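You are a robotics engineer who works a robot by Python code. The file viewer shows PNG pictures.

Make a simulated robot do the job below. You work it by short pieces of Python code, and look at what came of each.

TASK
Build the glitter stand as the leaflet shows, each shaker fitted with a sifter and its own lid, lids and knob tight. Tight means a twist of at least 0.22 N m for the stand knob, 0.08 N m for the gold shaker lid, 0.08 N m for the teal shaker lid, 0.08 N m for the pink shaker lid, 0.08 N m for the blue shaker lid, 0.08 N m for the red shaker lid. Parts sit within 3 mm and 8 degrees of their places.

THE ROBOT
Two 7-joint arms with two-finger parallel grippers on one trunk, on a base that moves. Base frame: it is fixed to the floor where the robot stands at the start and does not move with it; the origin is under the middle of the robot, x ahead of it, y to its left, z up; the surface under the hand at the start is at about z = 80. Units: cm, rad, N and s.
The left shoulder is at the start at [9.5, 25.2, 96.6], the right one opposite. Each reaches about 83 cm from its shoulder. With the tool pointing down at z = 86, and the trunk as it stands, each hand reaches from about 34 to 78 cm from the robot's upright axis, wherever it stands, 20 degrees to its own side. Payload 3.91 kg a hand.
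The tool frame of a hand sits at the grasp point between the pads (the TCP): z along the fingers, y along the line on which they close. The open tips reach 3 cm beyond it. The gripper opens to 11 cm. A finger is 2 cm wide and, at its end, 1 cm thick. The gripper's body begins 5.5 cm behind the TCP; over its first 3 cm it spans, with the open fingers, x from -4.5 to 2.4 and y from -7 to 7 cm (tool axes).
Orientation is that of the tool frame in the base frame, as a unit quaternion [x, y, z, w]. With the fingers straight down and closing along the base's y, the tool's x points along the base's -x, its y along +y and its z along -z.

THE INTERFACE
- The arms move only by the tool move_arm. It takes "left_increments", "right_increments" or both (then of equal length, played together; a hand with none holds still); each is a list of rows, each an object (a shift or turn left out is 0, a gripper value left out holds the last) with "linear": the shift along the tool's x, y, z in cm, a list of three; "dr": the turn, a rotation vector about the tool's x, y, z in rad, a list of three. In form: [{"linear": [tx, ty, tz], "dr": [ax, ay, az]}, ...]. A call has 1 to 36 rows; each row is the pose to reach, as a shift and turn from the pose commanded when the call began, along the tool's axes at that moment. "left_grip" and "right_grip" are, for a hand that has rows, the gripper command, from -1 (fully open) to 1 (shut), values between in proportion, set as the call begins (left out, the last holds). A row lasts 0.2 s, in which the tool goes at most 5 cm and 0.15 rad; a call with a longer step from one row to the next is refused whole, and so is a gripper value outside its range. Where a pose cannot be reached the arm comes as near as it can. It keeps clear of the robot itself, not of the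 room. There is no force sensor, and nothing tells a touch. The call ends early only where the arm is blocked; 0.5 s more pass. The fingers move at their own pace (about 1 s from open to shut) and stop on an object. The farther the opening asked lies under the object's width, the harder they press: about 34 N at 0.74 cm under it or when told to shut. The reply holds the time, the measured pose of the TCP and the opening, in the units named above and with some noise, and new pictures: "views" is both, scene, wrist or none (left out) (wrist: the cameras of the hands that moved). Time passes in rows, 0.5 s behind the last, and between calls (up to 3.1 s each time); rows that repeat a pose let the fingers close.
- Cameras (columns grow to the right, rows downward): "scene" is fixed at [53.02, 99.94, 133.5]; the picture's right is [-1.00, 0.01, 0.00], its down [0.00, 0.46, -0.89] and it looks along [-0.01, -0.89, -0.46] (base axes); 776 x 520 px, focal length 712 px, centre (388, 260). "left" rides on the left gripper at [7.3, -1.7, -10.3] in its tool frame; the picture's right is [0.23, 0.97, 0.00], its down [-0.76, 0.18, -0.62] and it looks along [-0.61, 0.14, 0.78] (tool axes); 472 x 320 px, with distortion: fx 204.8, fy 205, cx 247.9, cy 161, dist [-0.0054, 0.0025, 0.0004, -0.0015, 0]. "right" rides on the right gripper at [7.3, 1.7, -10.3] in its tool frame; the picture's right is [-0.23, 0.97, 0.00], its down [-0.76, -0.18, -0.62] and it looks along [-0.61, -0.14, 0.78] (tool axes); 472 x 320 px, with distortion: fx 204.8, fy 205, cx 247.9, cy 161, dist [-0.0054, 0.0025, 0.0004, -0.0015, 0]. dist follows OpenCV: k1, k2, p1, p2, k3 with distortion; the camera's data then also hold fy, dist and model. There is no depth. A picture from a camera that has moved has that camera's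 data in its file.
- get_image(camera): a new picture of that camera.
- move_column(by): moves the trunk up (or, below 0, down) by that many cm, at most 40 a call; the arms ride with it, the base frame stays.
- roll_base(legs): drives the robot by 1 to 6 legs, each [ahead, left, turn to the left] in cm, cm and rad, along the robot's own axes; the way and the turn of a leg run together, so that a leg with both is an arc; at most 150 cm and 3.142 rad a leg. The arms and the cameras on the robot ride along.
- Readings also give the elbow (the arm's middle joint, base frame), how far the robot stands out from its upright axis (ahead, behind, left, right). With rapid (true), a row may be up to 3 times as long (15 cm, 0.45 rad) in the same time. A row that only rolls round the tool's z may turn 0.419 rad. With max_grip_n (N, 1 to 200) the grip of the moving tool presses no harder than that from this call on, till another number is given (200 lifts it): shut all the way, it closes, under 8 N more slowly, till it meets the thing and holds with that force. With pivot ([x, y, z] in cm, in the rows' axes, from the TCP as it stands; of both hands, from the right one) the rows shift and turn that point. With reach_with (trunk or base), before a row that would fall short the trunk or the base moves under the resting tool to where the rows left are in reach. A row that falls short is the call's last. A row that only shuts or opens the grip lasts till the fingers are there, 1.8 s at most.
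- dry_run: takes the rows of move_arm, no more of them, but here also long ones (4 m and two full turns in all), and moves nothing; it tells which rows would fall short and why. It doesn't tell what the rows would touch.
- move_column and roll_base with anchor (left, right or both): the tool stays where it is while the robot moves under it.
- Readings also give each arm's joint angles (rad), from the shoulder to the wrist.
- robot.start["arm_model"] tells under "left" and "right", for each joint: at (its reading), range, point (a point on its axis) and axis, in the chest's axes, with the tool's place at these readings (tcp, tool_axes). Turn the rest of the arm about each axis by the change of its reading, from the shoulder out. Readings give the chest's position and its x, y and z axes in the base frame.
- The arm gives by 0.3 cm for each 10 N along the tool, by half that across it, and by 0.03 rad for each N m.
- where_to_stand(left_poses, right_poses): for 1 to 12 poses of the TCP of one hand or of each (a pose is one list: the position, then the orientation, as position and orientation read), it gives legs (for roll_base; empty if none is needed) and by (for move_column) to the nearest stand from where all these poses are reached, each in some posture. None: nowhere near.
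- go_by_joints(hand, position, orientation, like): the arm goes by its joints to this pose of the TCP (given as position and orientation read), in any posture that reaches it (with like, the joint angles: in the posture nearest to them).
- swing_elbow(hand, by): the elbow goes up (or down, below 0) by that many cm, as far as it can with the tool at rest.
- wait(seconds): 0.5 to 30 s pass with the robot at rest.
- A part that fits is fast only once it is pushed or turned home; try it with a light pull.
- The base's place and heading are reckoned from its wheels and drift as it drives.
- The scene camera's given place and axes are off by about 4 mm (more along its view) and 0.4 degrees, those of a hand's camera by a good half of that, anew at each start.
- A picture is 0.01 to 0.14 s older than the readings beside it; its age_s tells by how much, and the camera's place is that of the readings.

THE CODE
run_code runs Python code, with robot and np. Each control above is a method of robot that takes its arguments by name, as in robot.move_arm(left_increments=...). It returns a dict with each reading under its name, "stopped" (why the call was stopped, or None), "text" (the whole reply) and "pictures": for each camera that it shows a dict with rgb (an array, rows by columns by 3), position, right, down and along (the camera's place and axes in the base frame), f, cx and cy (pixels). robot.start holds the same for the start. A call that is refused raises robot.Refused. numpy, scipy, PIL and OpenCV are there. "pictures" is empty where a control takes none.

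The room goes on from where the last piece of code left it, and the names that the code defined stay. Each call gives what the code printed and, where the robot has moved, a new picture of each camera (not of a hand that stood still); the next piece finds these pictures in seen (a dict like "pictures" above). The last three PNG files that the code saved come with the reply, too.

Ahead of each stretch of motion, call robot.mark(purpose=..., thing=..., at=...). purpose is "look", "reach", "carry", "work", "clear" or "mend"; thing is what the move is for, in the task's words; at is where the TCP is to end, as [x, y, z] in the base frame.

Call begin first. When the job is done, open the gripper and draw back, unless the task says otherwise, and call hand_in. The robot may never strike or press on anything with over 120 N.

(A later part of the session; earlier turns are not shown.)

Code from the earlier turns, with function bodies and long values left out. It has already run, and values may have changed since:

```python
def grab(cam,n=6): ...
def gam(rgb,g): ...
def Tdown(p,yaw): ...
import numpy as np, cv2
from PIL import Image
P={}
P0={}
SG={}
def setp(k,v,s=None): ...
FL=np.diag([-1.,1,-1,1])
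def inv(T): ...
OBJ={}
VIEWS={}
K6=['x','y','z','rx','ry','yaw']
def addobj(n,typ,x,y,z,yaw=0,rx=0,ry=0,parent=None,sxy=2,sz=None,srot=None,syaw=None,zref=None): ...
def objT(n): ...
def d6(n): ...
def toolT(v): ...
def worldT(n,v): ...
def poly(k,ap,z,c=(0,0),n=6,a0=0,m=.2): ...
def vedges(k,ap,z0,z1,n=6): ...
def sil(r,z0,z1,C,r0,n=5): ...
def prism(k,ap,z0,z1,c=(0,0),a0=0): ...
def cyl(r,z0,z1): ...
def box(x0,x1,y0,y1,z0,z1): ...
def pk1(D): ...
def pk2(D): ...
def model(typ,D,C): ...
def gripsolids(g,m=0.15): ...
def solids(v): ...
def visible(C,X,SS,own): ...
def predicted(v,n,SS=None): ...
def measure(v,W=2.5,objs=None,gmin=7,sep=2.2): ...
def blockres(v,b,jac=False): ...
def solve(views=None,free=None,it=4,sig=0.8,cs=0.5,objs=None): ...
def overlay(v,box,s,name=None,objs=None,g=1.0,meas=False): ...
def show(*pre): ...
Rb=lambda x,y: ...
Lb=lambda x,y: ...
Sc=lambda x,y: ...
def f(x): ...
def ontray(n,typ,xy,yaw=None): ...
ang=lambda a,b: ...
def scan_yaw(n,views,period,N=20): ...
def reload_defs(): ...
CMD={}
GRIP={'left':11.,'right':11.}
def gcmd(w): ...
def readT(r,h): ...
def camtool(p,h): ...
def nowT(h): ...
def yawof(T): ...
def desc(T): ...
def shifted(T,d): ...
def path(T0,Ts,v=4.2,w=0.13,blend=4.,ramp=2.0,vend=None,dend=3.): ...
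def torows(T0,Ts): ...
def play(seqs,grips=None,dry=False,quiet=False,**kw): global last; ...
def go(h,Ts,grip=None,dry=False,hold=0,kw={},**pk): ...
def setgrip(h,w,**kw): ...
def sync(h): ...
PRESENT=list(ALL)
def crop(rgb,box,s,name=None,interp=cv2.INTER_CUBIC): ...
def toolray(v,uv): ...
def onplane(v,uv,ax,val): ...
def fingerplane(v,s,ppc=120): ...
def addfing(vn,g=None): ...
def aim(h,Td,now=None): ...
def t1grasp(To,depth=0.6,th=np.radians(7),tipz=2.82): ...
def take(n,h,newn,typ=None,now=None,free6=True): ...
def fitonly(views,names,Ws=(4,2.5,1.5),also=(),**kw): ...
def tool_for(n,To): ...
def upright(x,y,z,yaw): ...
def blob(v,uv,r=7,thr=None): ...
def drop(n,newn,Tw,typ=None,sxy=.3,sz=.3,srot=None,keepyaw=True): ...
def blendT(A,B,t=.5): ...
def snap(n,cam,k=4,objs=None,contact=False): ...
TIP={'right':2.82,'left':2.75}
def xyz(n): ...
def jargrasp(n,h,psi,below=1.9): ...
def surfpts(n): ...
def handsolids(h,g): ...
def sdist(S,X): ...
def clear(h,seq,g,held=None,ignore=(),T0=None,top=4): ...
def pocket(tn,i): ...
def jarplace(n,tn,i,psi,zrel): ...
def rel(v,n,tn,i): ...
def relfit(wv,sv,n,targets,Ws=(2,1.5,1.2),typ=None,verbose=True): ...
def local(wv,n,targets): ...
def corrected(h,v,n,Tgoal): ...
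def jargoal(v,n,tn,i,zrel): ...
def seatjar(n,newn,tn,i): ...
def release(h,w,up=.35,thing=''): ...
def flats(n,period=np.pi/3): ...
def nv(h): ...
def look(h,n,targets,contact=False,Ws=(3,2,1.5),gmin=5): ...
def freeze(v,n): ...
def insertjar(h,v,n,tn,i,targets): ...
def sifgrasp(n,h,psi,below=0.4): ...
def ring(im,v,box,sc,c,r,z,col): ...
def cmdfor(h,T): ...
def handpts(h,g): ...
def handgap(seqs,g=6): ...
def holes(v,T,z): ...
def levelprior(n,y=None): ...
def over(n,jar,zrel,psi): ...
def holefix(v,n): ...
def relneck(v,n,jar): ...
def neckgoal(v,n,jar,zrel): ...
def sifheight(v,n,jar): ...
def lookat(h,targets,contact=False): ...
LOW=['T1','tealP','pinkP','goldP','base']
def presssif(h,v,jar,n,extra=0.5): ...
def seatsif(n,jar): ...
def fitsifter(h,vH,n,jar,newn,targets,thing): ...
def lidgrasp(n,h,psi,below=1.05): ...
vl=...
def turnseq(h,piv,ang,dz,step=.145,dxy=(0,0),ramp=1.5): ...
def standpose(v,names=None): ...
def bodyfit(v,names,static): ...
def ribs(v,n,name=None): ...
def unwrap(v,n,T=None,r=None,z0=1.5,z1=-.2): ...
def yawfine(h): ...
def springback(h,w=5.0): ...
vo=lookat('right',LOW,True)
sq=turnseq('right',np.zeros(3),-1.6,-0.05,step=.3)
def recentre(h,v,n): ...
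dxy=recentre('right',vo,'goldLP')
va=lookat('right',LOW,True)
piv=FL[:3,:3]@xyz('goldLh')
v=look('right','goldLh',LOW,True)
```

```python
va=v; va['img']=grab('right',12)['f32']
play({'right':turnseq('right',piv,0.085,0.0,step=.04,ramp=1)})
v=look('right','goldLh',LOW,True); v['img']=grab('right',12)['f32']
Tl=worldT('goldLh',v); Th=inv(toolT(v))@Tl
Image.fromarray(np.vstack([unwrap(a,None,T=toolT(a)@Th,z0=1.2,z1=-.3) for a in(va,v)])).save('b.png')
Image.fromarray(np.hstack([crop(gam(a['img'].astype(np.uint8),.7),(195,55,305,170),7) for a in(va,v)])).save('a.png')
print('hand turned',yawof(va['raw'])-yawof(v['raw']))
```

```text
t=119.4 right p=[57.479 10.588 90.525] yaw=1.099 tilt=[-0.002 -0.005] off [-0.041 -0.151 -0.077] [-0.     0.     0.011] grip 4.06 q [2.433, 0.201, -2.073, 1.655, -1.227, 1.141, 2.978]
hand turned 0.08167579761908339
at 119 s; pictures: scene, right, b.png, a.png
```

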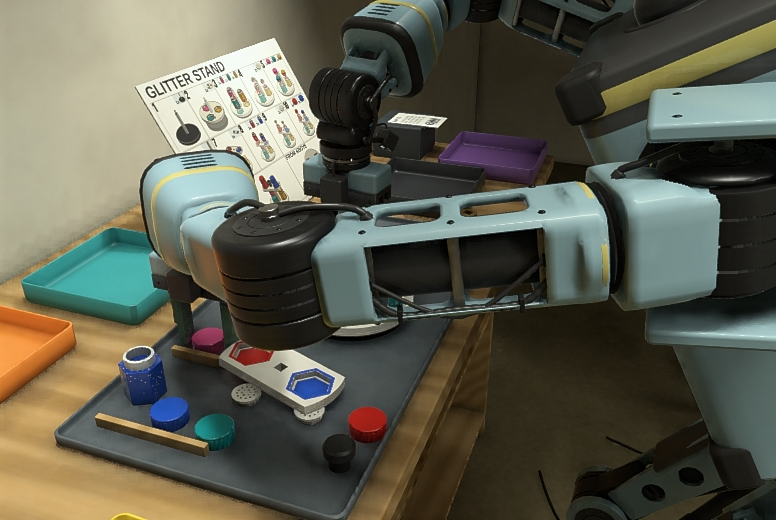

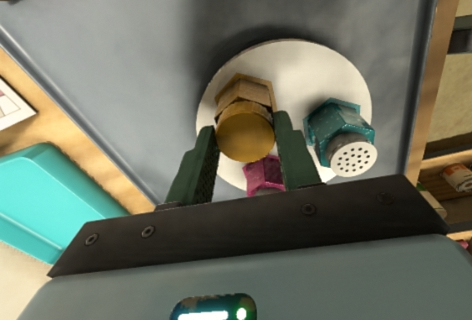

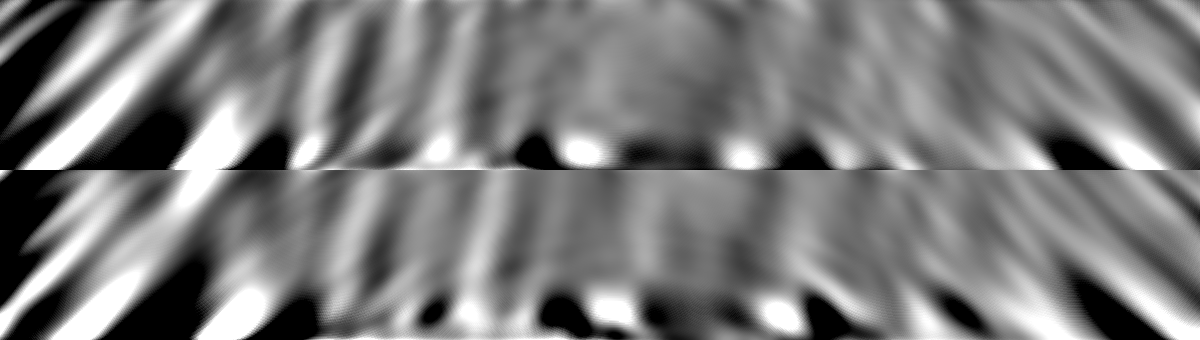

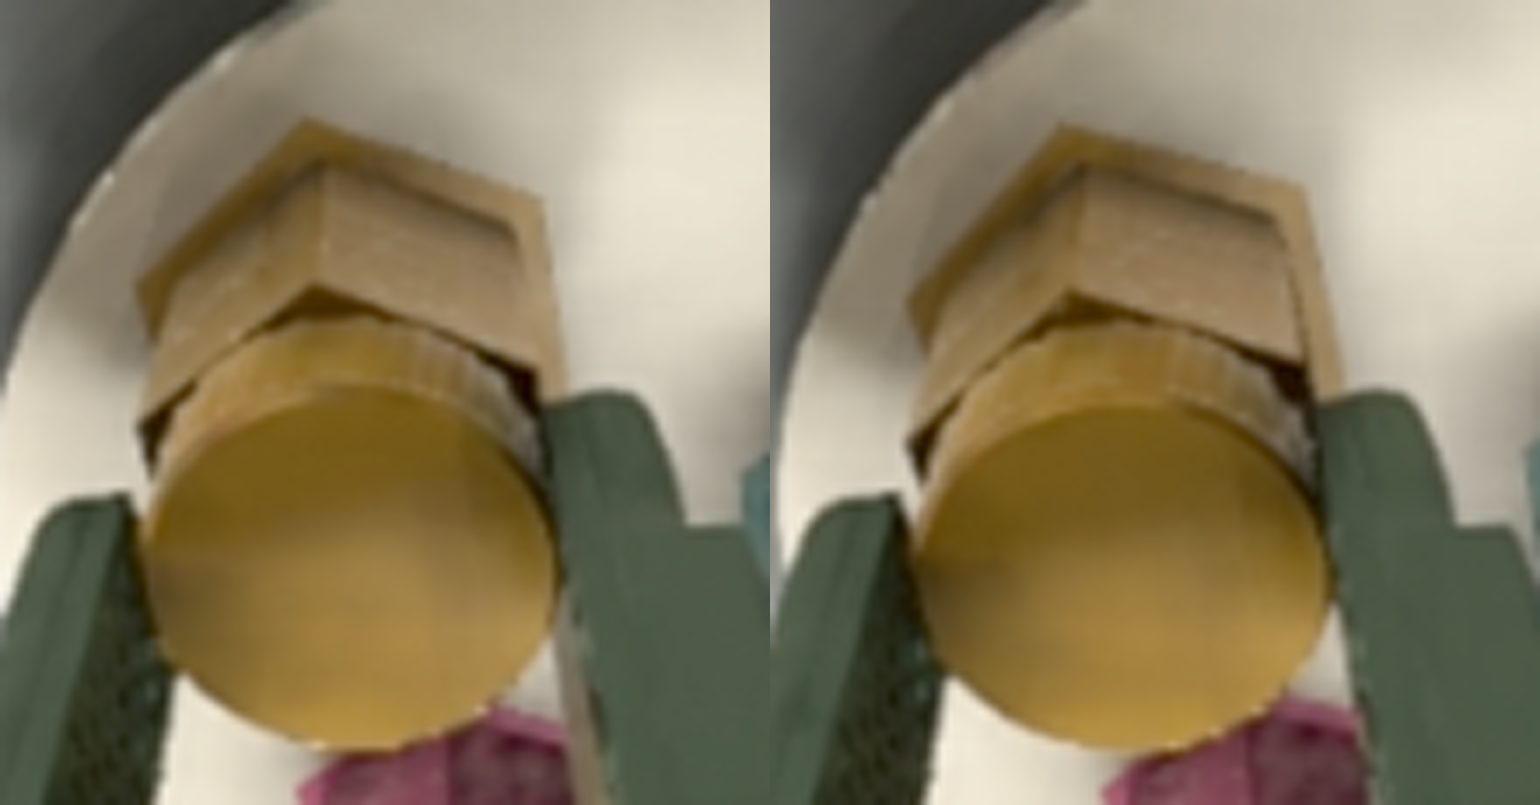

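```python
robot.mark(purpose='clear',thing='gold shaker lid',at=(CMD['right'][:3,3]).round(1).tolist())
drop('goldLh','goldLP',worldT('goldLh',v),sxy=.2,sz=.2)
springback('right',5.2)
def renew(names,suffix,sxy=.3,syaw=.1):
    """new instances of parts that may have moved"""
    out={}
    for n in names:
        m=n.split('_')[0]+'_'+suffix; o=OBJ[n]; rnd=o['typ'] in('lid','sif','knob')
        addobj(m,o['typ'],P[n+'.x'],P[n+'.y'],P[n+'.z'],P[n+'.yaw'],sxy=sxy,sz=None if o['zref'] else .03,syaw=None if rnd else syaw,zref=o['zref'])
        PRESENT[PRESENT.index(n)]=m; out[n]=m
    return out
print(PRESENT)
vo=lookat('right',LOW,True); vo['img']=grab('right',8)['f32']; overlay(vo,(130,0,400,200),5,'a.png',g=.8);
```

```text
opened 5.16 hand sprang on by 0.0078 rad -> 0.260 N m; shift [0.084 0.122 0.06 ]
['base', 't2', 'blue', 'red', 'tealL', 'pinkL', 'blueL', 'redL', 'sif4', 'sif5', 'knob', 'spc', 'bat1', 'bat2', 'T1', 'bat3', 'bat4', 'tealP', 'goldP', 'pinkP', 'sifG', 'sifP', 'sifT', 'goldLP']
at 120 s; pictures: scene, right, a.png
```

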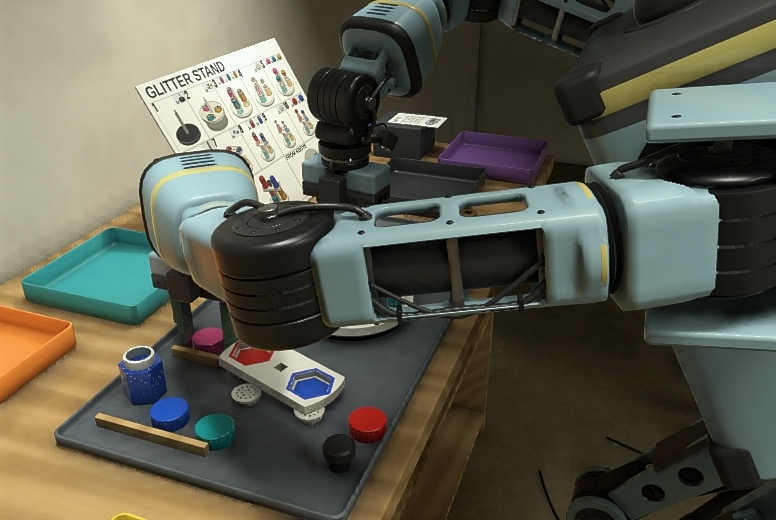

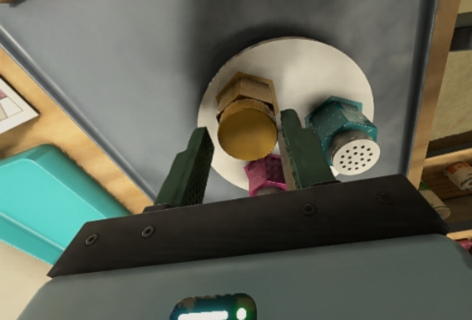

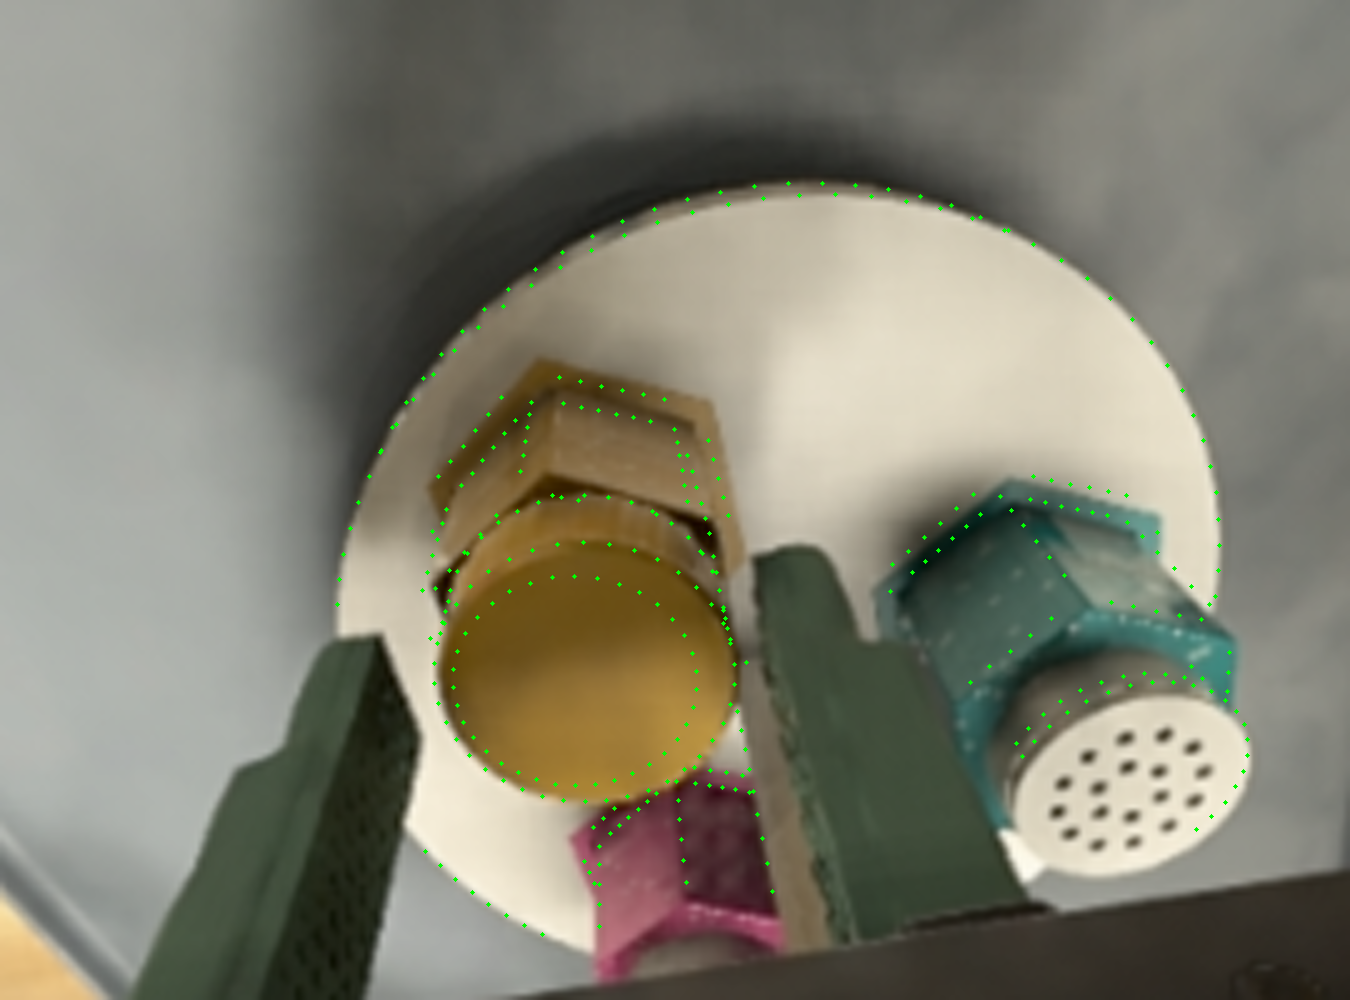

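```python
STAND=['base','T1','tealP','goldP','pinkP','sifG','sifP','sifT','goldLP','goldLh']
for n,a in VIEWS.items():
    if n[1:].isdigit() and int(n[1:])>=127: a['blocks']=[]
PRESENT.remove('sifG'); mp=renew(['base','T1','tealP','goldP','pinkP','sifP','sifT','goldLP'],'a'); 
OBJ['goldP_a']['typ']='jarl'; OBJ['tealP_a']['typ']='jars'; OBJ['pinkP_a']['typ']='jars'
def cur(n): return [m for m in PRESENT if m.split('_')[0]==n][0]
def unwound(T0,Ts,dpsi):
    """poses Ts with the hand's yaw running on by dpsi from T0 in step with the way"""
    return Ts
def ypath(T0,pts,psis,**k):
    """waypoints with continuous yaw values; splits pieces that turn more than 2 rad"""
    Ts=[];bl=[];b=k.pop('blend'); p0=T0[:3,3]; y0=psis[0]
    for i,(p,y) in enumerate(zip(pts,psis[1:])):
        m=int(abs(y-y0)//2.5)+1
        for j in range(1,m+1): Ts.append(Tdown(p0+(np.array(p)-p0)*j/m,y0+(y-y0)*j/m)); bl.append(b[i] if (j==m and i<len(b)) else 9)
        p0=np.array(p); y0=y
    return path(T0,Ts,blend=bl,**k)
GS=cmdfor('right',Tdown(xyz('spc')+[0,0,P['p.h']-2.5+TIP['right']],-3.9)); C_=CMD['right']; y0=yawof(C_)-2*np.pi; p=C_[:3,3]; g=GS[:3,3]
sr=ypath(C_,[p+[0,0,2.8],p+[-3,-5,4.2],g+[0,0,5],g],[y0,y0,y0+.2,-3.9,-3.9],v=3.4,w=.145,blend=[1.2,2,2.5],vend=1.2,dend=2)
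cr=clear('right',sr,5.2); hg=handgap({'right':sr}); d=play({'right':sr},dry=True); print(cr,hg,d)
if cr[0][0]>.3 and cr[1][0]>.35 and hg>1.5 and 'every' in d:
    robot.mark(purpose='reach',thing='spacer',at=g.round(1).tolist())
    play({'right':sr},max_grip_n=200)
    vs=look('right',None,None); show('v'+vs['n']); print('spacer in hand frame',desc(inv(toolT(vs)@FL)@objT('spc')@FL)); overlay(vs,(100,0,472,240),3,'a.png',g=.8)
```

```text
[(0.52, 'goldLP_a', 'tip', 0), (0.76, 'goldP_a', 'tip', 0), (1.1, 'spc', 'tip', 11), (2.0, 'base_a', 'rail', 0)] 7.3 every row is in reach
t=123.3 right p=[39.6    0.91  89.757] yaw=2.381 tilt=[ 0.005 -0.001] off [-0.023 -0.116 -0.124] [ 0.005 -0.001 -0.003] grip 5.16 q [2.499, 0.778, -2.114, 2.372, -1.525, 1.19, 1.911]
vR136 t0=0.015(0.007) r0=0.000(0.001) t1=0.102(0.006) r1=-0.001(0.001) t2=0.017(0.013) r2=0.000(0.000)
spacer in hand frame p=[ 0.029 -0.081 -8.967] yaw=-1.449 tilt=[0.005 0.003]
at 123 s; pictures: scene, right, a.png
```

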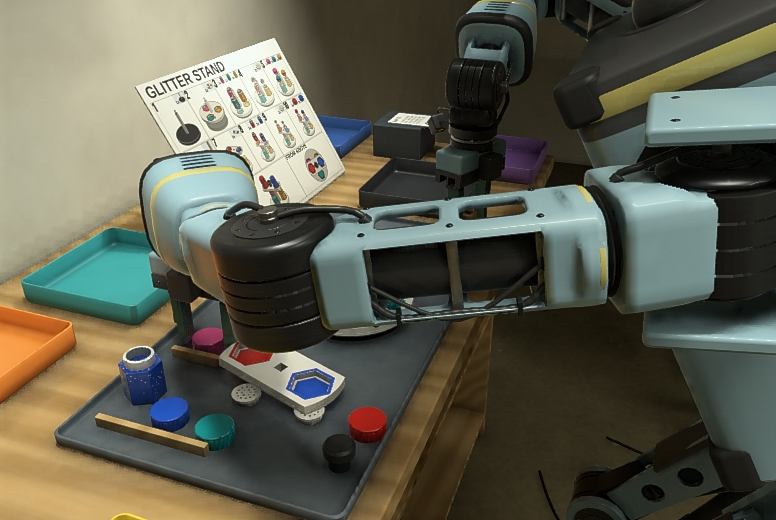

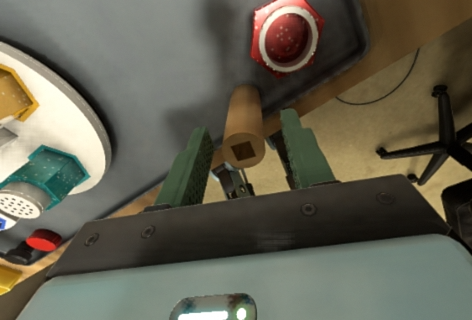

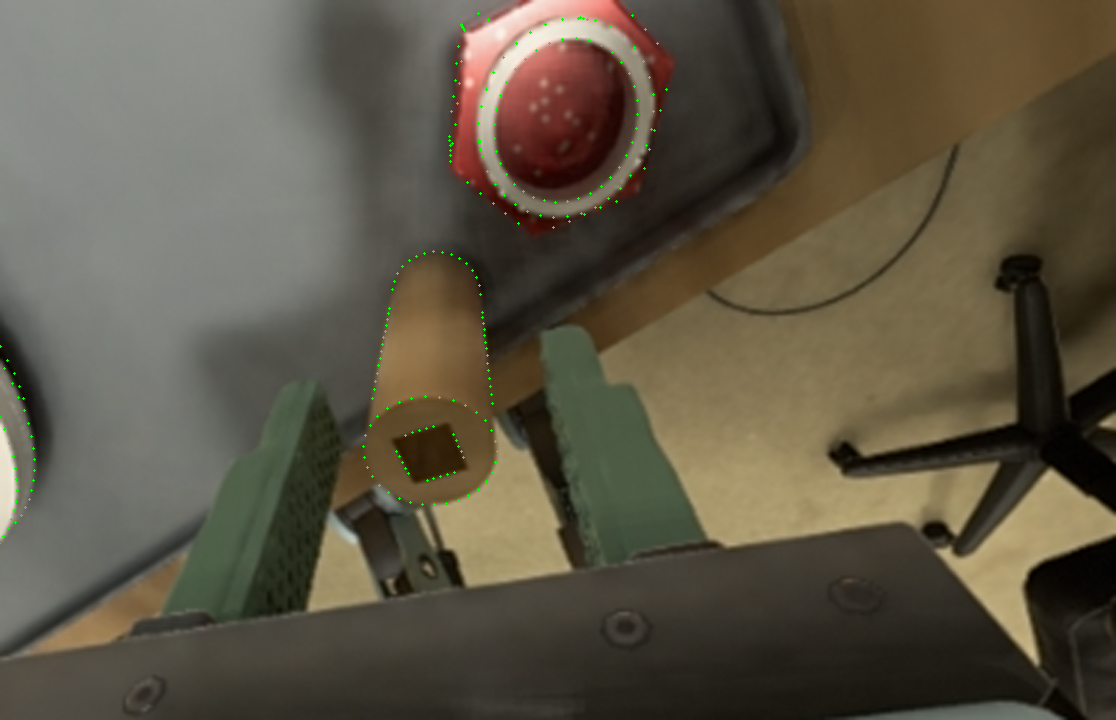

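```python
def layout(dyaw=0,dxy=(0,0),jars=None):
    """put the lower shakers, sifters and lids where the tier's pockets are"""
    t=cur('T1'); P[t+'.yaw']+=dyaw; P[t+'.x']+=dxy[0]; P[t+'.y']+=dxy[1]
    for k in('x','y','yaw'): P0[t+'.'+k]=P[t+'.'+k]
    for i,(j,tops) in enumerate((('tealP',('sifT','tealLP')),('pinkP',('sifP','pinkLP')),('goldP',('sifG','goldLP')))):
        c,a=pocket(t,i); lid=any(m.split('_')[0]==tops[1] for m in PRESENT)
        for m in PRESENT:
            if m.split('_')[0] in(j,)+tops:
                setp(m+'.x',c[0],.06); setp(m+'.y',c[1],.06)
                if m.split('_')[0]==j: setp(m+'.yaw',a-(.07 if lid else 0),.04)
def standnames(): return [m for m in PRESENT if m.split('_')[0] in('base','T1','tealP','goldP','pinkP','sifP','sifT','goldLP','pinkLP','tealLP','SPC')]
def refit(v,held=None,verbose=True):
    t=cur('T1'); k='v'+v['n']; stat=[m for m in v['objs'] if m not in standnames() and m!=held and m not in('bat3','bat4')]
    best=None; p0={a:P[t+'.'+a] for a in('x','y','yaw')}; pv={q:P0[q] for q in P if q.startswith(k+'.')}
    for dy in(0,-.03,.03,-.06,.06):
        for a in p0: P[t+'.'+a]=p0[a]
        P.update(pv); layout(dy); v['blocks']=[]
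        for W in(3,2,1.2):
            measure(v,W,objs=[t]+stat,gmin=5); solve([v['n']],free=lambda q:q.startswith(k+'.') or q in(t+'.x',t+'.y',t+'.yaw'),cs=W/3,it=3); layout()
        b=[b for b in v['blocks'] if b['n']==t][0]; r=blockres(v,b); sc=(b['w']*np.exp(-(r/.35)**2))[b['lab']=='ring'].sum()+.5*(b['w']*np.exp(-(r/.35)**2))[b['lab']!='ring'].sum()
        if best is None or sc>best[0]: best=(sc,dict(P))
    P.update(best[1]); layout(); names=standnames()+([held] if held else [])
    for W in(2,1.5,1.2):
        measure(v,W,gmin=5); res=solve([v['n']],free=lambda q:q.split('.')[0] in names+[k] and q.split('.')[1] in K6+['t0','t1','t2','r0','r1','r2'],cs=W/3)
    if verbose: print(res); show(k,*names)
setp('goldLP_a.z',P['goldP_a.z']+P['j.h']-1.05,.1); layout(-.04,(-.04,.03))
setgrip('left',0,max_grip_n=8); take('pinkL','left','pinkLh',now=toolT(vl)); levelprior('pinkLh',.04)
A=cmdfor('left',over('pinkLh',cur('pinkP'),0.7,1.18)); C_=CMD['left']
seq=path(C_,[shifted(C_,[0,0,9.8]),shifted(A,[0,0,1.5]),A],v=2.8,blend=[4,1.0],vend=0.9,dend=1.0,ramp=2.5)
cr=clear('left',seq,4.1,'pinkLh'); d=play({'left':seq},dry=True); print(cr,handgap({'left':seq}),d)
if cr[0][0]>.3 and 'every' in d and GRIP['left']>3.9:
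    robot.mark(purpose='carry',thing='pink shaker lid',at=(A[:3,3]-[0,0,1.5]).round(1).tolist())
    play({'left':seq})
    vH=v=snap(nv('left'),'left'); v['skip']|={('t1','floor'),('t2','floor')}; refit(v,'pinkLh'); d=relneck(v,'pinkLh',cur('pinkP'))
    overlay(v,(80,0,380,200),5,'a.png')
```

```text
t=124.7 left p=[74.99  23.85  84.042] yaw=1.200 tilt=[-0.001  0.001] off [-0.25   0.128 -0.047] [-0.001  0.001  0.   ] grip 4.05 q [1.927, 0.421, -1.555, 1.243, 1.456, -1.482, 2.382]
[(0.43, 'sifP_a', 'held', 12), (0.7, 'pinkP_a', 'held', 12), (0.78, 'bat2', 'held', 1), (1.64, 't2', 'fing', 0)] 12.4 every row is in reach
t=127.6 left p=[60.66  18.381 92.219] yaw=1.183 tilt=[-0.002 -0.003] off [-0.213  0.069 -0.183] [-0.002 -0.003  0.003] grip 4.06 q [2.039, 0.37, -1.506, 1.698, 1.536, -1.625, 2.864]
{'L137': (365, 0.15)}
vL137 t0=-0.008(0.025) r0=0.000(0.001) t1=-0.014(0.026) r1=-0.000(0.001) t2=-0.077(0.025) r2=-0.000(0.001)
base_a x=56.897(0.028) y=15.377(0.028) yaw=1.212(0.019)
T1_a x=56.913(0.026) y=15.387(0.027) z=83.529(0.025) yaw=2.725(0.003)
tealP_a x=52.508(0.032) y=17.393(0.028) z=82.823(0.029) yaw=2.718(0.013)
goldP_a x=57.384(0.042) y=10.638(0.054) z=82.845(0.030) yaw=2.649(0.029)
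pinkP_a x=60.743(0.030) y=18.251(0.031) z=82.857(0.029) yaw=2.752(0.018)
sifP_a x=60.767(0.000) y=18.253(0.000) z=87.730(0.000)
sifT_a x=52.503(0.031) y=17.433(0.028) z=87.682(0.028)
goldLP_a x=57.431(0.030) y=10.640(0.029) z=87.403(0.092)
pinkLh x=-0.139(0.026) y=-0.009(0.023) z=-3.227(0.035) rx=0.000(0.004) ry=-0.002(0.008)
pinkLh - neck top [-0.027 -0.029  0.662] tilt [-0.    -0.003]
at 128 s; pictures: scene, left, a.png
```

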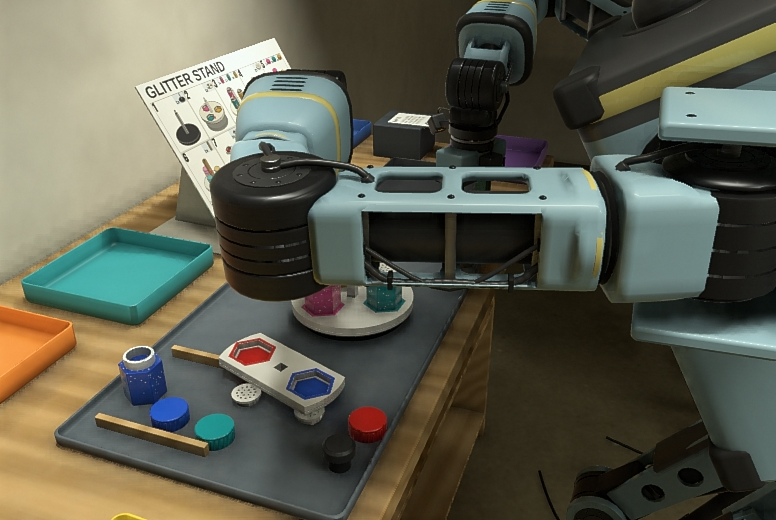

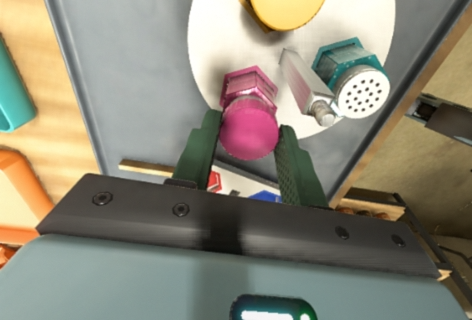

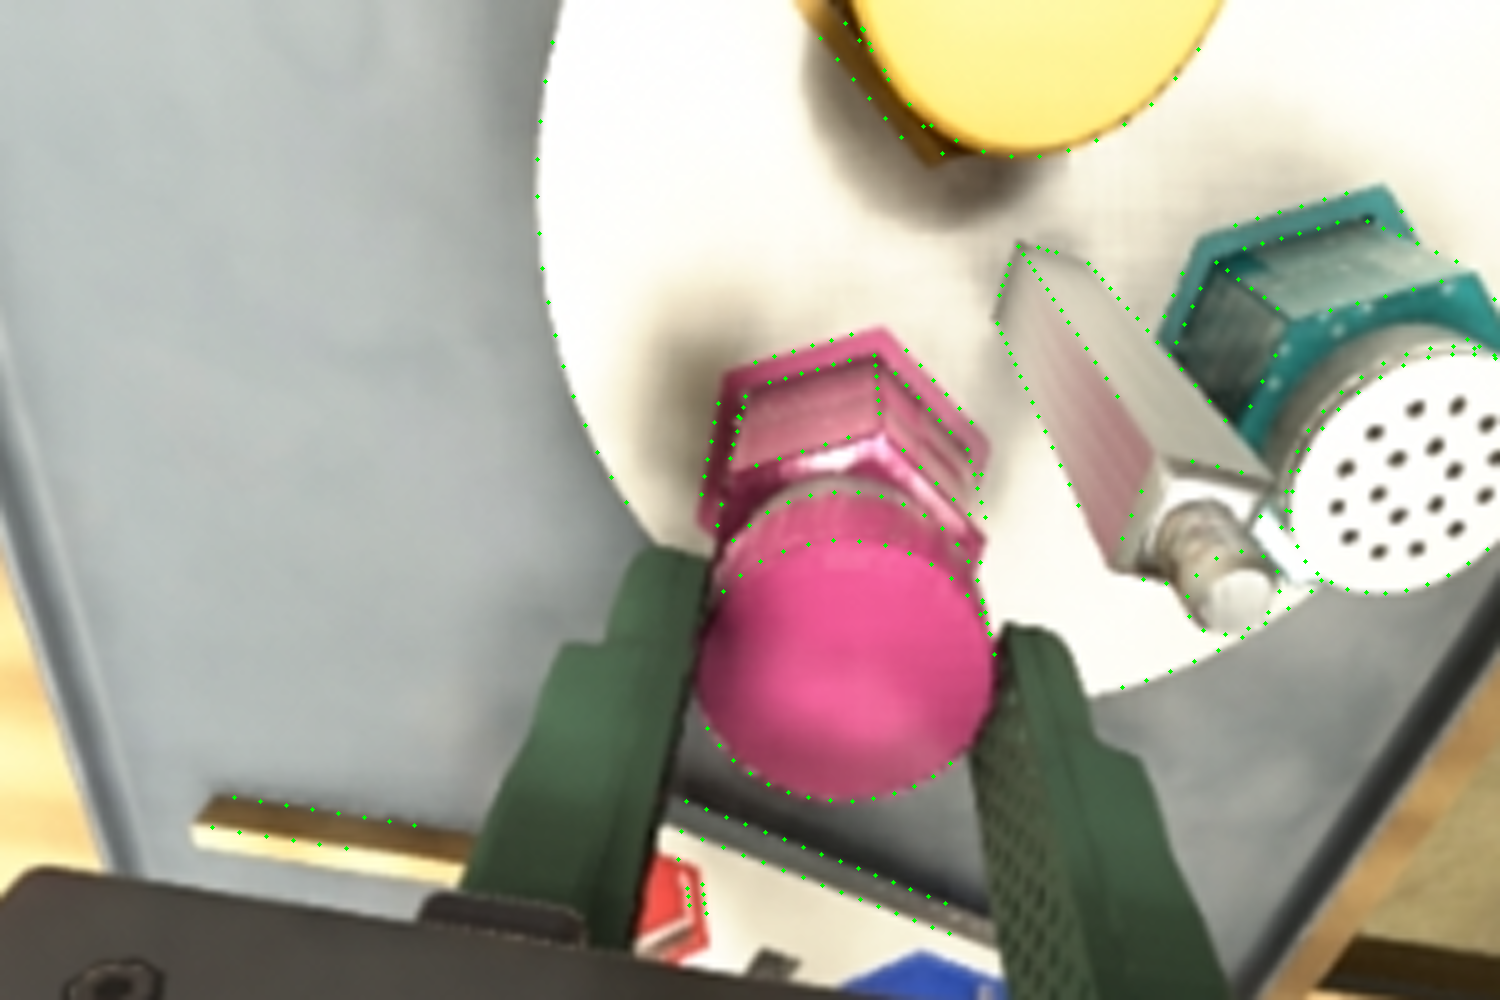

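```python
def lowt(): return [cur(n) for n in('T1','tealP','pinkP','goldP','base')]
def setlid(h,vH,n,jar,targets):
    A=corrected(h,vH,n,neckgoal(vH,n,jar,-0.85))
    play({h:[shifted(A,[0,0,z]) for z in(1.3,1.05,.75,.45,.2,0)]})
    SG[n+'.z']=.1
    v=look(h,n,targets,True); show(n); d=relneck(v,n,jar); return v,d
def plumb(h):
    """the aim with its axis made upright (so that it does not wobble), about the TCP"""
    return CMD[h]
v,d=setlid('left',vH,'pinkLh',cur('pinkP'),lowt())
if -0.9<d[2]<-0.55 and np.hypot(*d[:2])<.15:
    robot.mark(purpose='work',thing='pink shaker lid (screw on)',at=(CMD['left'][:3,3]-[0,0,.3]).round(1).tolist())
    piv=FL[:3,:3]@xyz('pinkLh'); va=v
    play({'left':turnseq('left',piv,4.7,0.23,step=.28,dxy=-.6*d[:2])})
    v=look('left','pinkLh',lowt(),True); show('pinkLh'); d=relneck(v,'pinkLh',cur('pinkP')); print(desc(toolT(v)),desc(CMD['left']))
    Image.fromarray(np.vstack([unwrap(a,'pinkLh',z0=1.2,z1=-.3) for a in(va,v)])).save('b.png')
overlay(v,(80,0,380,200),5,'a.png');
```

```text
t=129.2 left p=[60.823 18.502 91.012] yaw=1.184 tilt=[-0.003  0.005] off [-0.087  0.161  0.123] [-0.003  0.002  0.004] grip 4.06 q [2.012, 0.372, -1.515, 1.691, 1.518, -1.607, 2.855]
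pinkLh x=-0.135(0.035) y=-0.011(0.023) z=-3.222(0.061) rx=-0.000(0.004) ry=-0.001(0.009)
pinkLh - neck top [ 0.024  0.033 -0.715] tilt [-0.002  0.004]
t=133.4 left p=[60.606 18.258 90.71 ] yaw=2.761 tilt=[-0.001 -0.005] off [-0.109  0.013  0.051] [ 0.003 -0.005 -0.003] grip 4.06 q [2.054, 0.37, -1.576, 1.7, 1.543, -1.559, -1.838]
pinkLh x=-0.158(0.033) y=0.031(0.020) z=-3.240(0.055) rx=0.000(0.004) ry=0.001(0.008)
pinkLh - neck top [-0.019 -0.063 -0.958] tilt [-0.002 -0.006]
p=[60.57  18.279 90.752] yaw=2.761 tilt=[-0.001 -0.005] p=[60.715 18.245 90.659] yaw=2.763 tilt=[-0.003  0.   ]
at 133 s; pictures: scene, left, b.png, a.png
```

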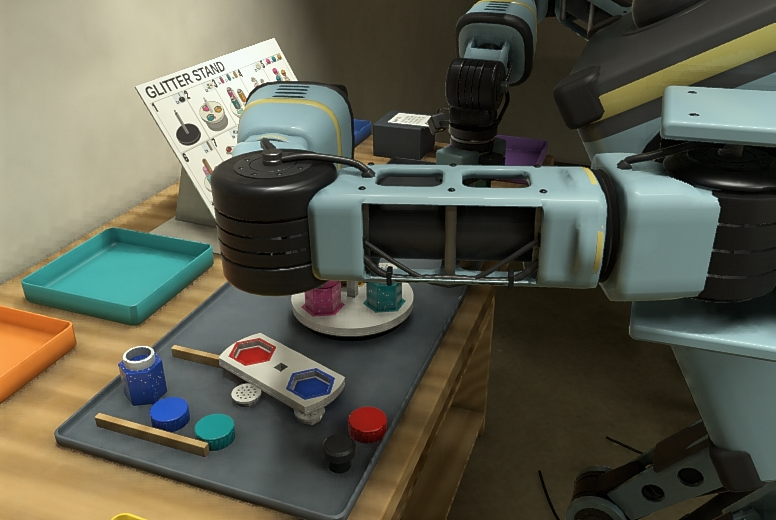

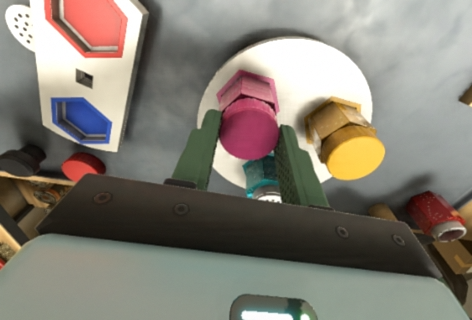

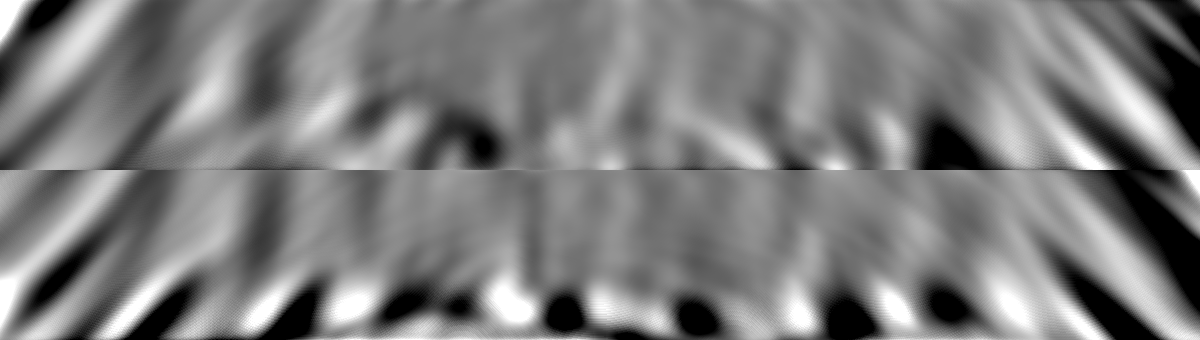

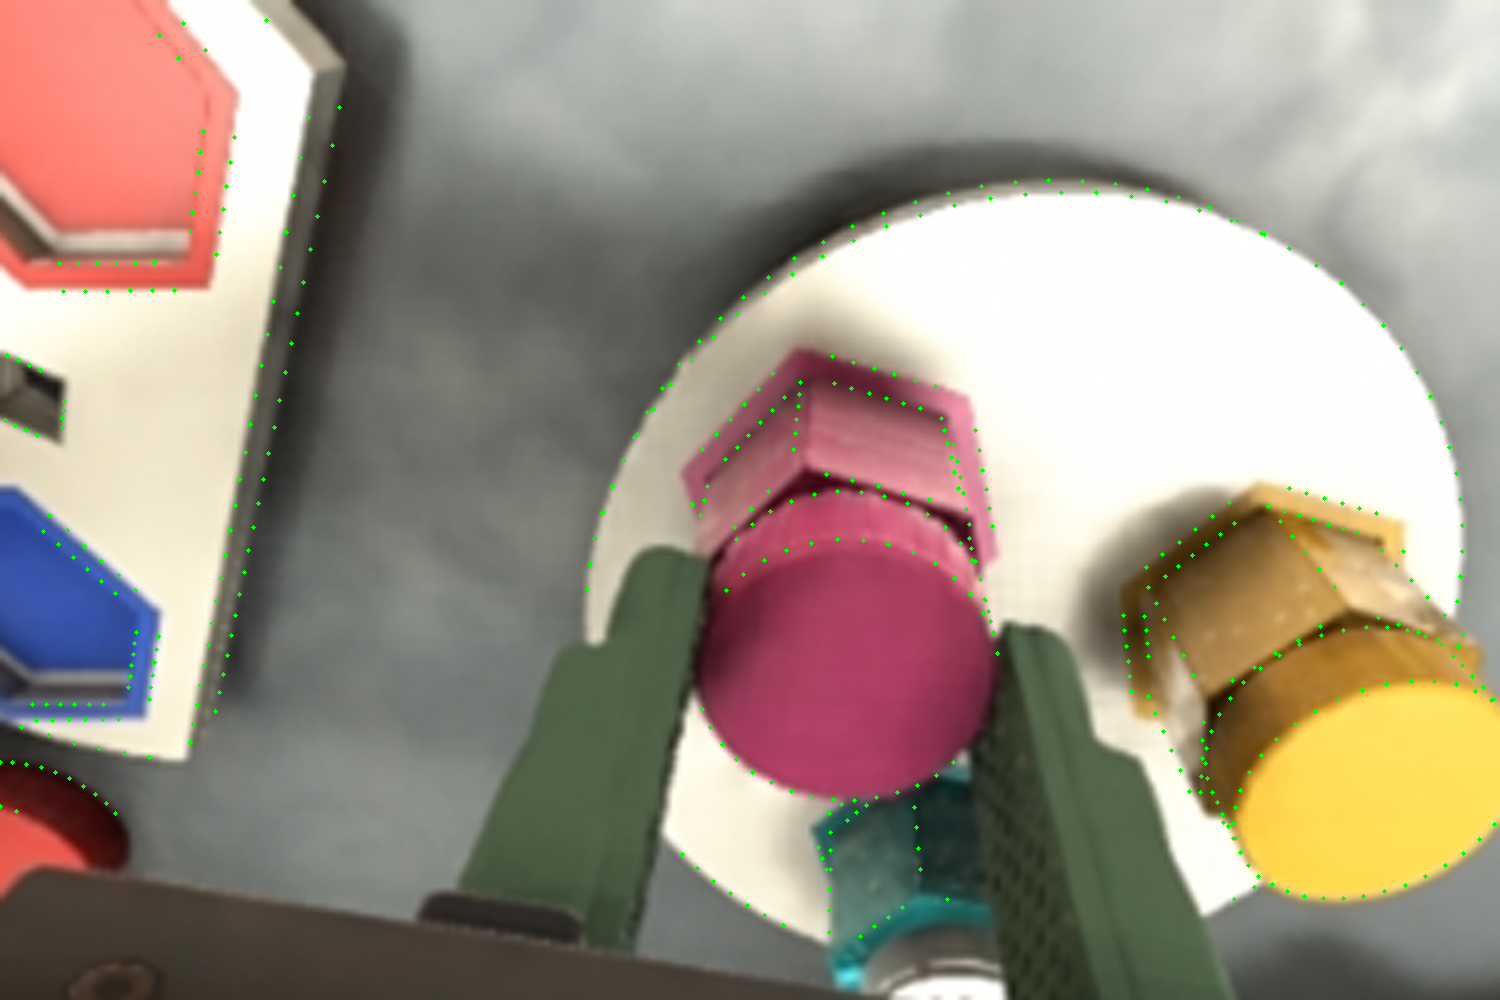

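```python
def regrip(h,v,n,back,w=5.0):
    """open, turn back about the lid's own axis, close"""
    drop(n,'tmpL',worldT(n,v)); To=objT('tmpL'); PRESENT.remove('tmpL'); PRESENT.append(n)
    tq=springback(h,w)
    if GRIP[h]<w-.4: play({h:[CMD[h]]},{h:w},quiet=True)
    piv=FL[:3,:3]@xyz(n); play({h:turnseq(h,piv,-back,-.02,step=.38)})
    setgrip(h,0); return tq
def sliptest(h,n,targets,ang=.1,r=None,z=(1.2,-.3)):
    va=look(h,n,targets,True); va['img']=grab(h,10)['f32']
    play({h:turnseq(h,FL[:3,:3]@xyz(n),ang,0,step=.06,ramp=1)})
    v=look(h,n,targets,True); v['img']=grab(h,10)['f32']; Th=FL@objT(n)
    U=[unwrap(a,None,T=toolT(a)@Th,r=r,z0=z[0],z1=z[1]) for a in(va,v)]; Image.fromarray(np.vstack(U)).save('b.png')
    a,b=[np.clip(u[:,200:1000].astype(float)-128,-60,60) for u in U]; cc=[(a[:,100:700]*b[:,100+s:700+s]).sum() for s in range(-60,100)]
    print('hand turned %.3f; ribs moved against the hand by %.3f'%((yawof(va['raw'])-yawof(v['raw'])+np.pi)%(2*np.pi)-np.pi,(np.argmax(cc)-60)*2.4/1200)); return v
print(clear('left',turnseq('left',np.zeros(3),-2.0,0),5.0,ignore=[cur('pinkP'),cur('sifP')]))
regrip('left',v,'pinkLh',2.0)
play({'left':turnseq('left',FL[:3,:3]@xyz('pinkLh'),2.95,0.1,step=.25)})
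v=sliptest('left','pinkLh',lowt()); show('pinkLh'); relneck(v,'pinkLh',cur('pinkP'))
overlay(v,(80,0,380,200),5,'a.png');
```

```text
[(0.81, 'base_a', 'fing', 15), (2.25, 'tealP_a', 'tip', 13), (2.29, 'goldP_a', 'tip', 2), (2.57, 'goldLP_a', 'tip', 2)]
opened 4.97 hand sprang on by 0.0029 rad -> 0.098 N m; shift [-0.039 -0.097  0.007]
t=135.7 left p=[60.63  18.035 90.645] yaw=-1.517 tilt=[ 0.001 -0.002] off [-0.187  0.052 -0.034] [0.    0.001 0.003] grip 4.97 q [2.033, 0.361, -1.553, 1.688, 1.527, -1.58, 0.164]
t=136.6 left p=[60.614 18.055 90.637] yaw=-1.520 tilt=[ 0.    -0.004] off [-0.203  0.073 -0.042] [-0.001 -0.001 -0.   ] grip 4.09 q [2.033, 0.361, -1.553, 1.688, 1.525, -1.58, 0.159]
t=139.8 left p=[60.815 18.392 90.58 ] yaw=1.819 tilt=[0.001 0.002] off [-0.036  0.079  0.001] [ 0.002 -0.001  0.006] grip 4.1 q [2.046, 0.37, -1.581, 1.689, 1.541, -1.555, -2.791]
t=140.6 left p=[60.829 18.37  90.587] yaw=1.722 tilt=[-0.003 -0.001] off [-0.054  0.053  0.008] [-0.001 -0.004  0.009] grip 4.12 q [2.044, 0.374, -1.58, 1.693, 1.539, -1.553, -2.887]
hand turned 0.097; ribs moved against the hand by 0.102
pinkLh x=-0.333(0.036) y=0.008(0.022) z=-3.172(0.059) rx=-0.000(0.004) ry=0.002(0.009)
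pinkLh - neck top [ 0.122 -0.197 -1.064] tilt [-0.005 -0.002]
at 141 s; pictures: scene, left, b.png, a.png
```

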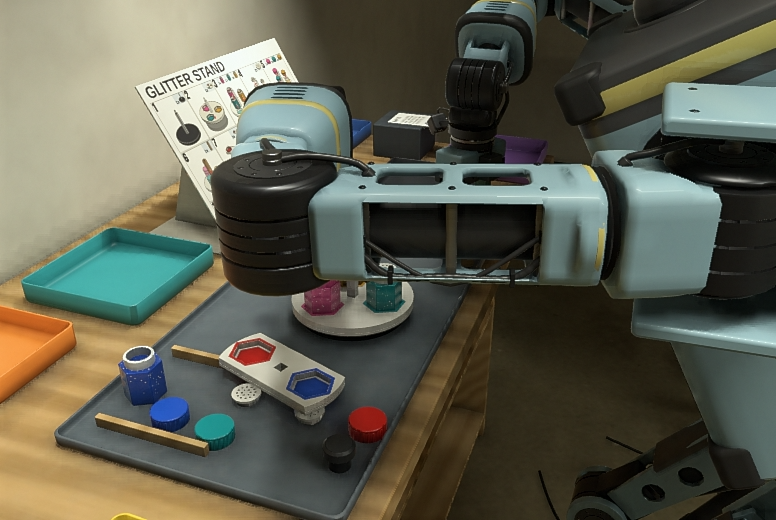

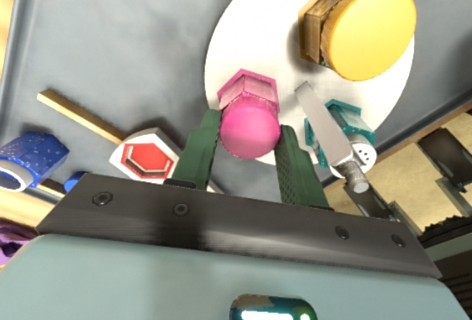

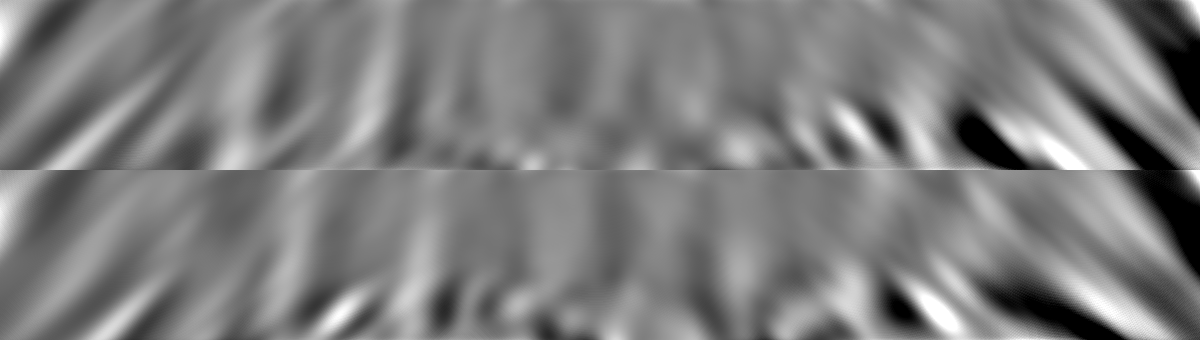

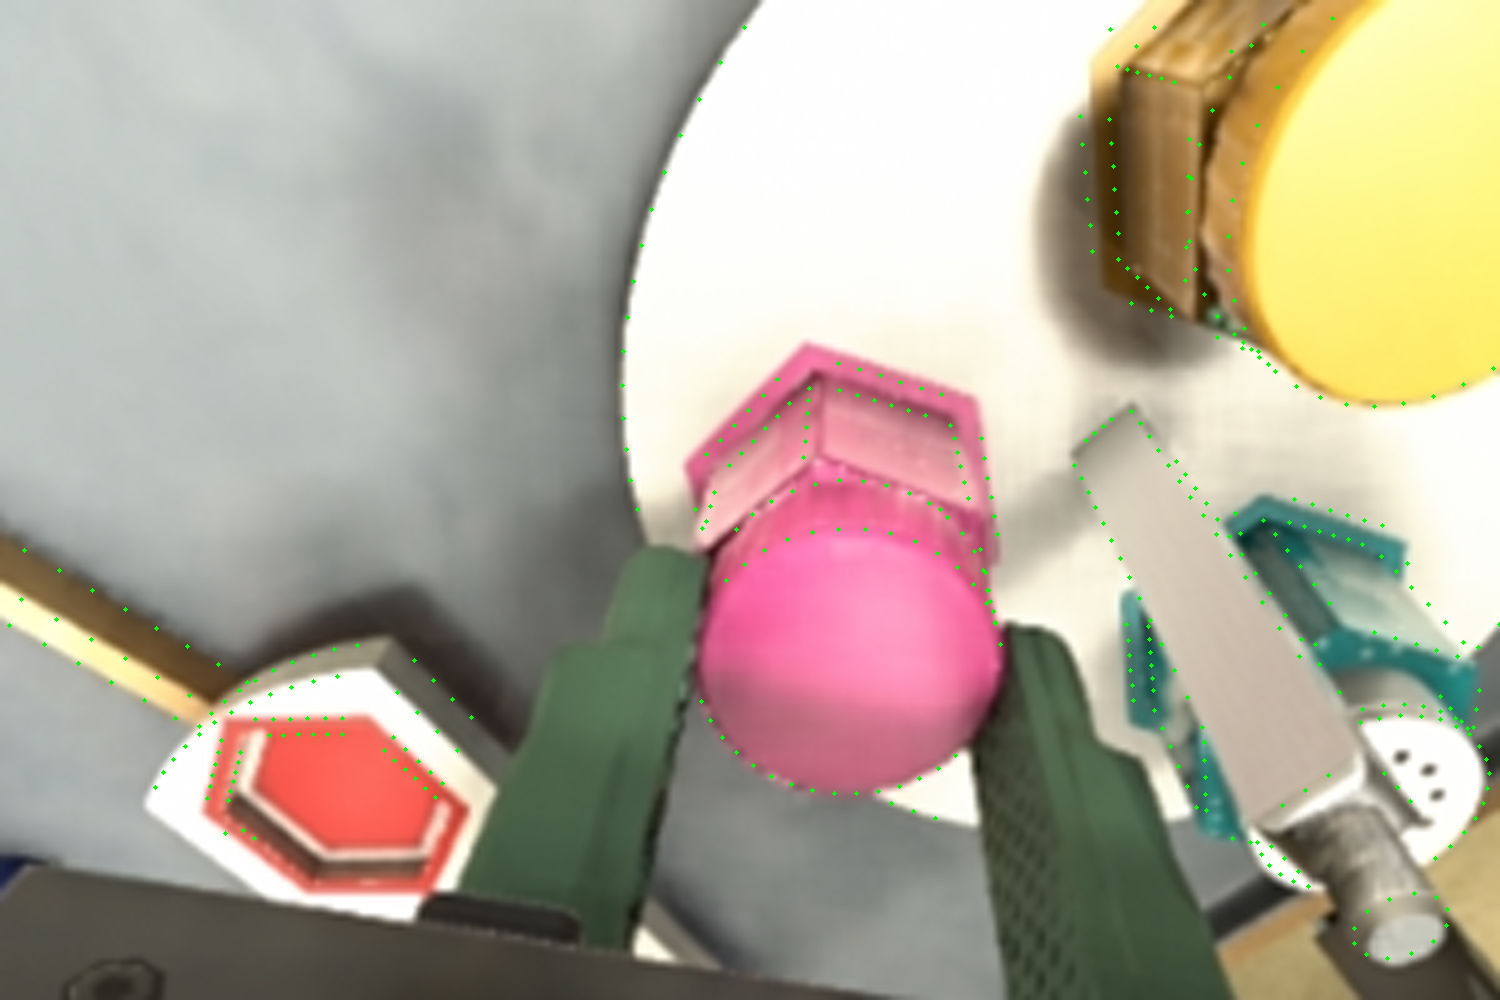

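```python
def lidoff(h,v,n,newn,jar,sif,thing,w=5.2):
    robot.mark(purpose='clear',thing=thing,at=(CMD[h][:3,3]+[0,0,3]).round(1).tolist())
    T=worldT(n,v); drop(n,newn,T,sxy=.1,sz=.08); PRESENT.remove(sif); OBJ[jar]['typ']='jarl'
    tq=springback(h,w)
    if GRIP[h]<w-.4: play({h:[CMD[h]]},{h:w},quiet=True)
    return tq
lidoff('left',v,'pinkLh','pinkLP_a',cur('pinkP'),cur('sifP'),'pink shaker lid')
for n,a in VIEWS.items():
    if n[1:].isdigit() and int(n[1:])>=127: a['blocks']=[]
GL=cmdfor('left',lidgrasp('tealL','left',-1.93)); C_=CMD['left']; y0=yawof(C_)-2*np.pi; p=C_[:3,3]; g=GL[:3,3]
def trypath(h,mk,grips=None,**kw):
    try: return play({h:mk(.33)},grips,**kw)
    except robot.Refused as e:
        print('refused:',str(e)[:200]); return play({h:mk(.145)},grips,**kw)
mk=lambda w:ypath(C_,[p+[0,0,2.6],p+[2.5,4.5,3],g+[0,0,6.5],g],[y0,y0,y0+.3,-1.93,-1.93],v=3.4,w=w,blend=[1.2,2,2.5],vend=1.0,dend=2)
sl=mk(.33); cl=clear('left',sl,5.2); hg=handgap({'left':sl}); d=play({'left':sl},dry=True); print(cl,hg,d)
if cl[0][0]>.2 and cl[1][0]>.35 and hg>1.5 and 'every' in d:
    robot.mark(purpose='reach',thing='teal shaker lid',at=g.round(1).tolist())
    trypath('left',mk)
    vl=look('left',None,None); print('lid in hand frame',desc(inv(toolT(vl)@FL)@objT('tealL')@FL)); overlay(vl,(100,0,400,220),4,'a.png')
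```

```text
opened 5.18 hand sprang on by 0.0109 rad -> 0.364 N m; shift [-0.111  0.029  0.001]
[(0.34, 'pinkLP_a', 'tip', 1), (0.44, 'tealL', 'tip', 12), (0.51, 'blueL', 'tip', 14), (0.62, 'base_a', 'fing', 0)] 14.8 every row is in reach
refused: row 3 steps farther than a row can; nothing moved
t=146.5 left p=[70.855 41.003 84.059] yaw=-1.930 tilt=[-0.002  0.001] off [-0.136  0.069 -0.076] [-0.002  0.001  0.   ] grip 5.18 q [1.962, 0.953, -1.646, 1.775, 1.471, -1.415, -0.744]
lid in hand frame p=[ 0.003  0.119 -3.278] yaw=1.930 tilt=[0.001 0.003]
at 147 s; pictures: scene, left, a.png
```

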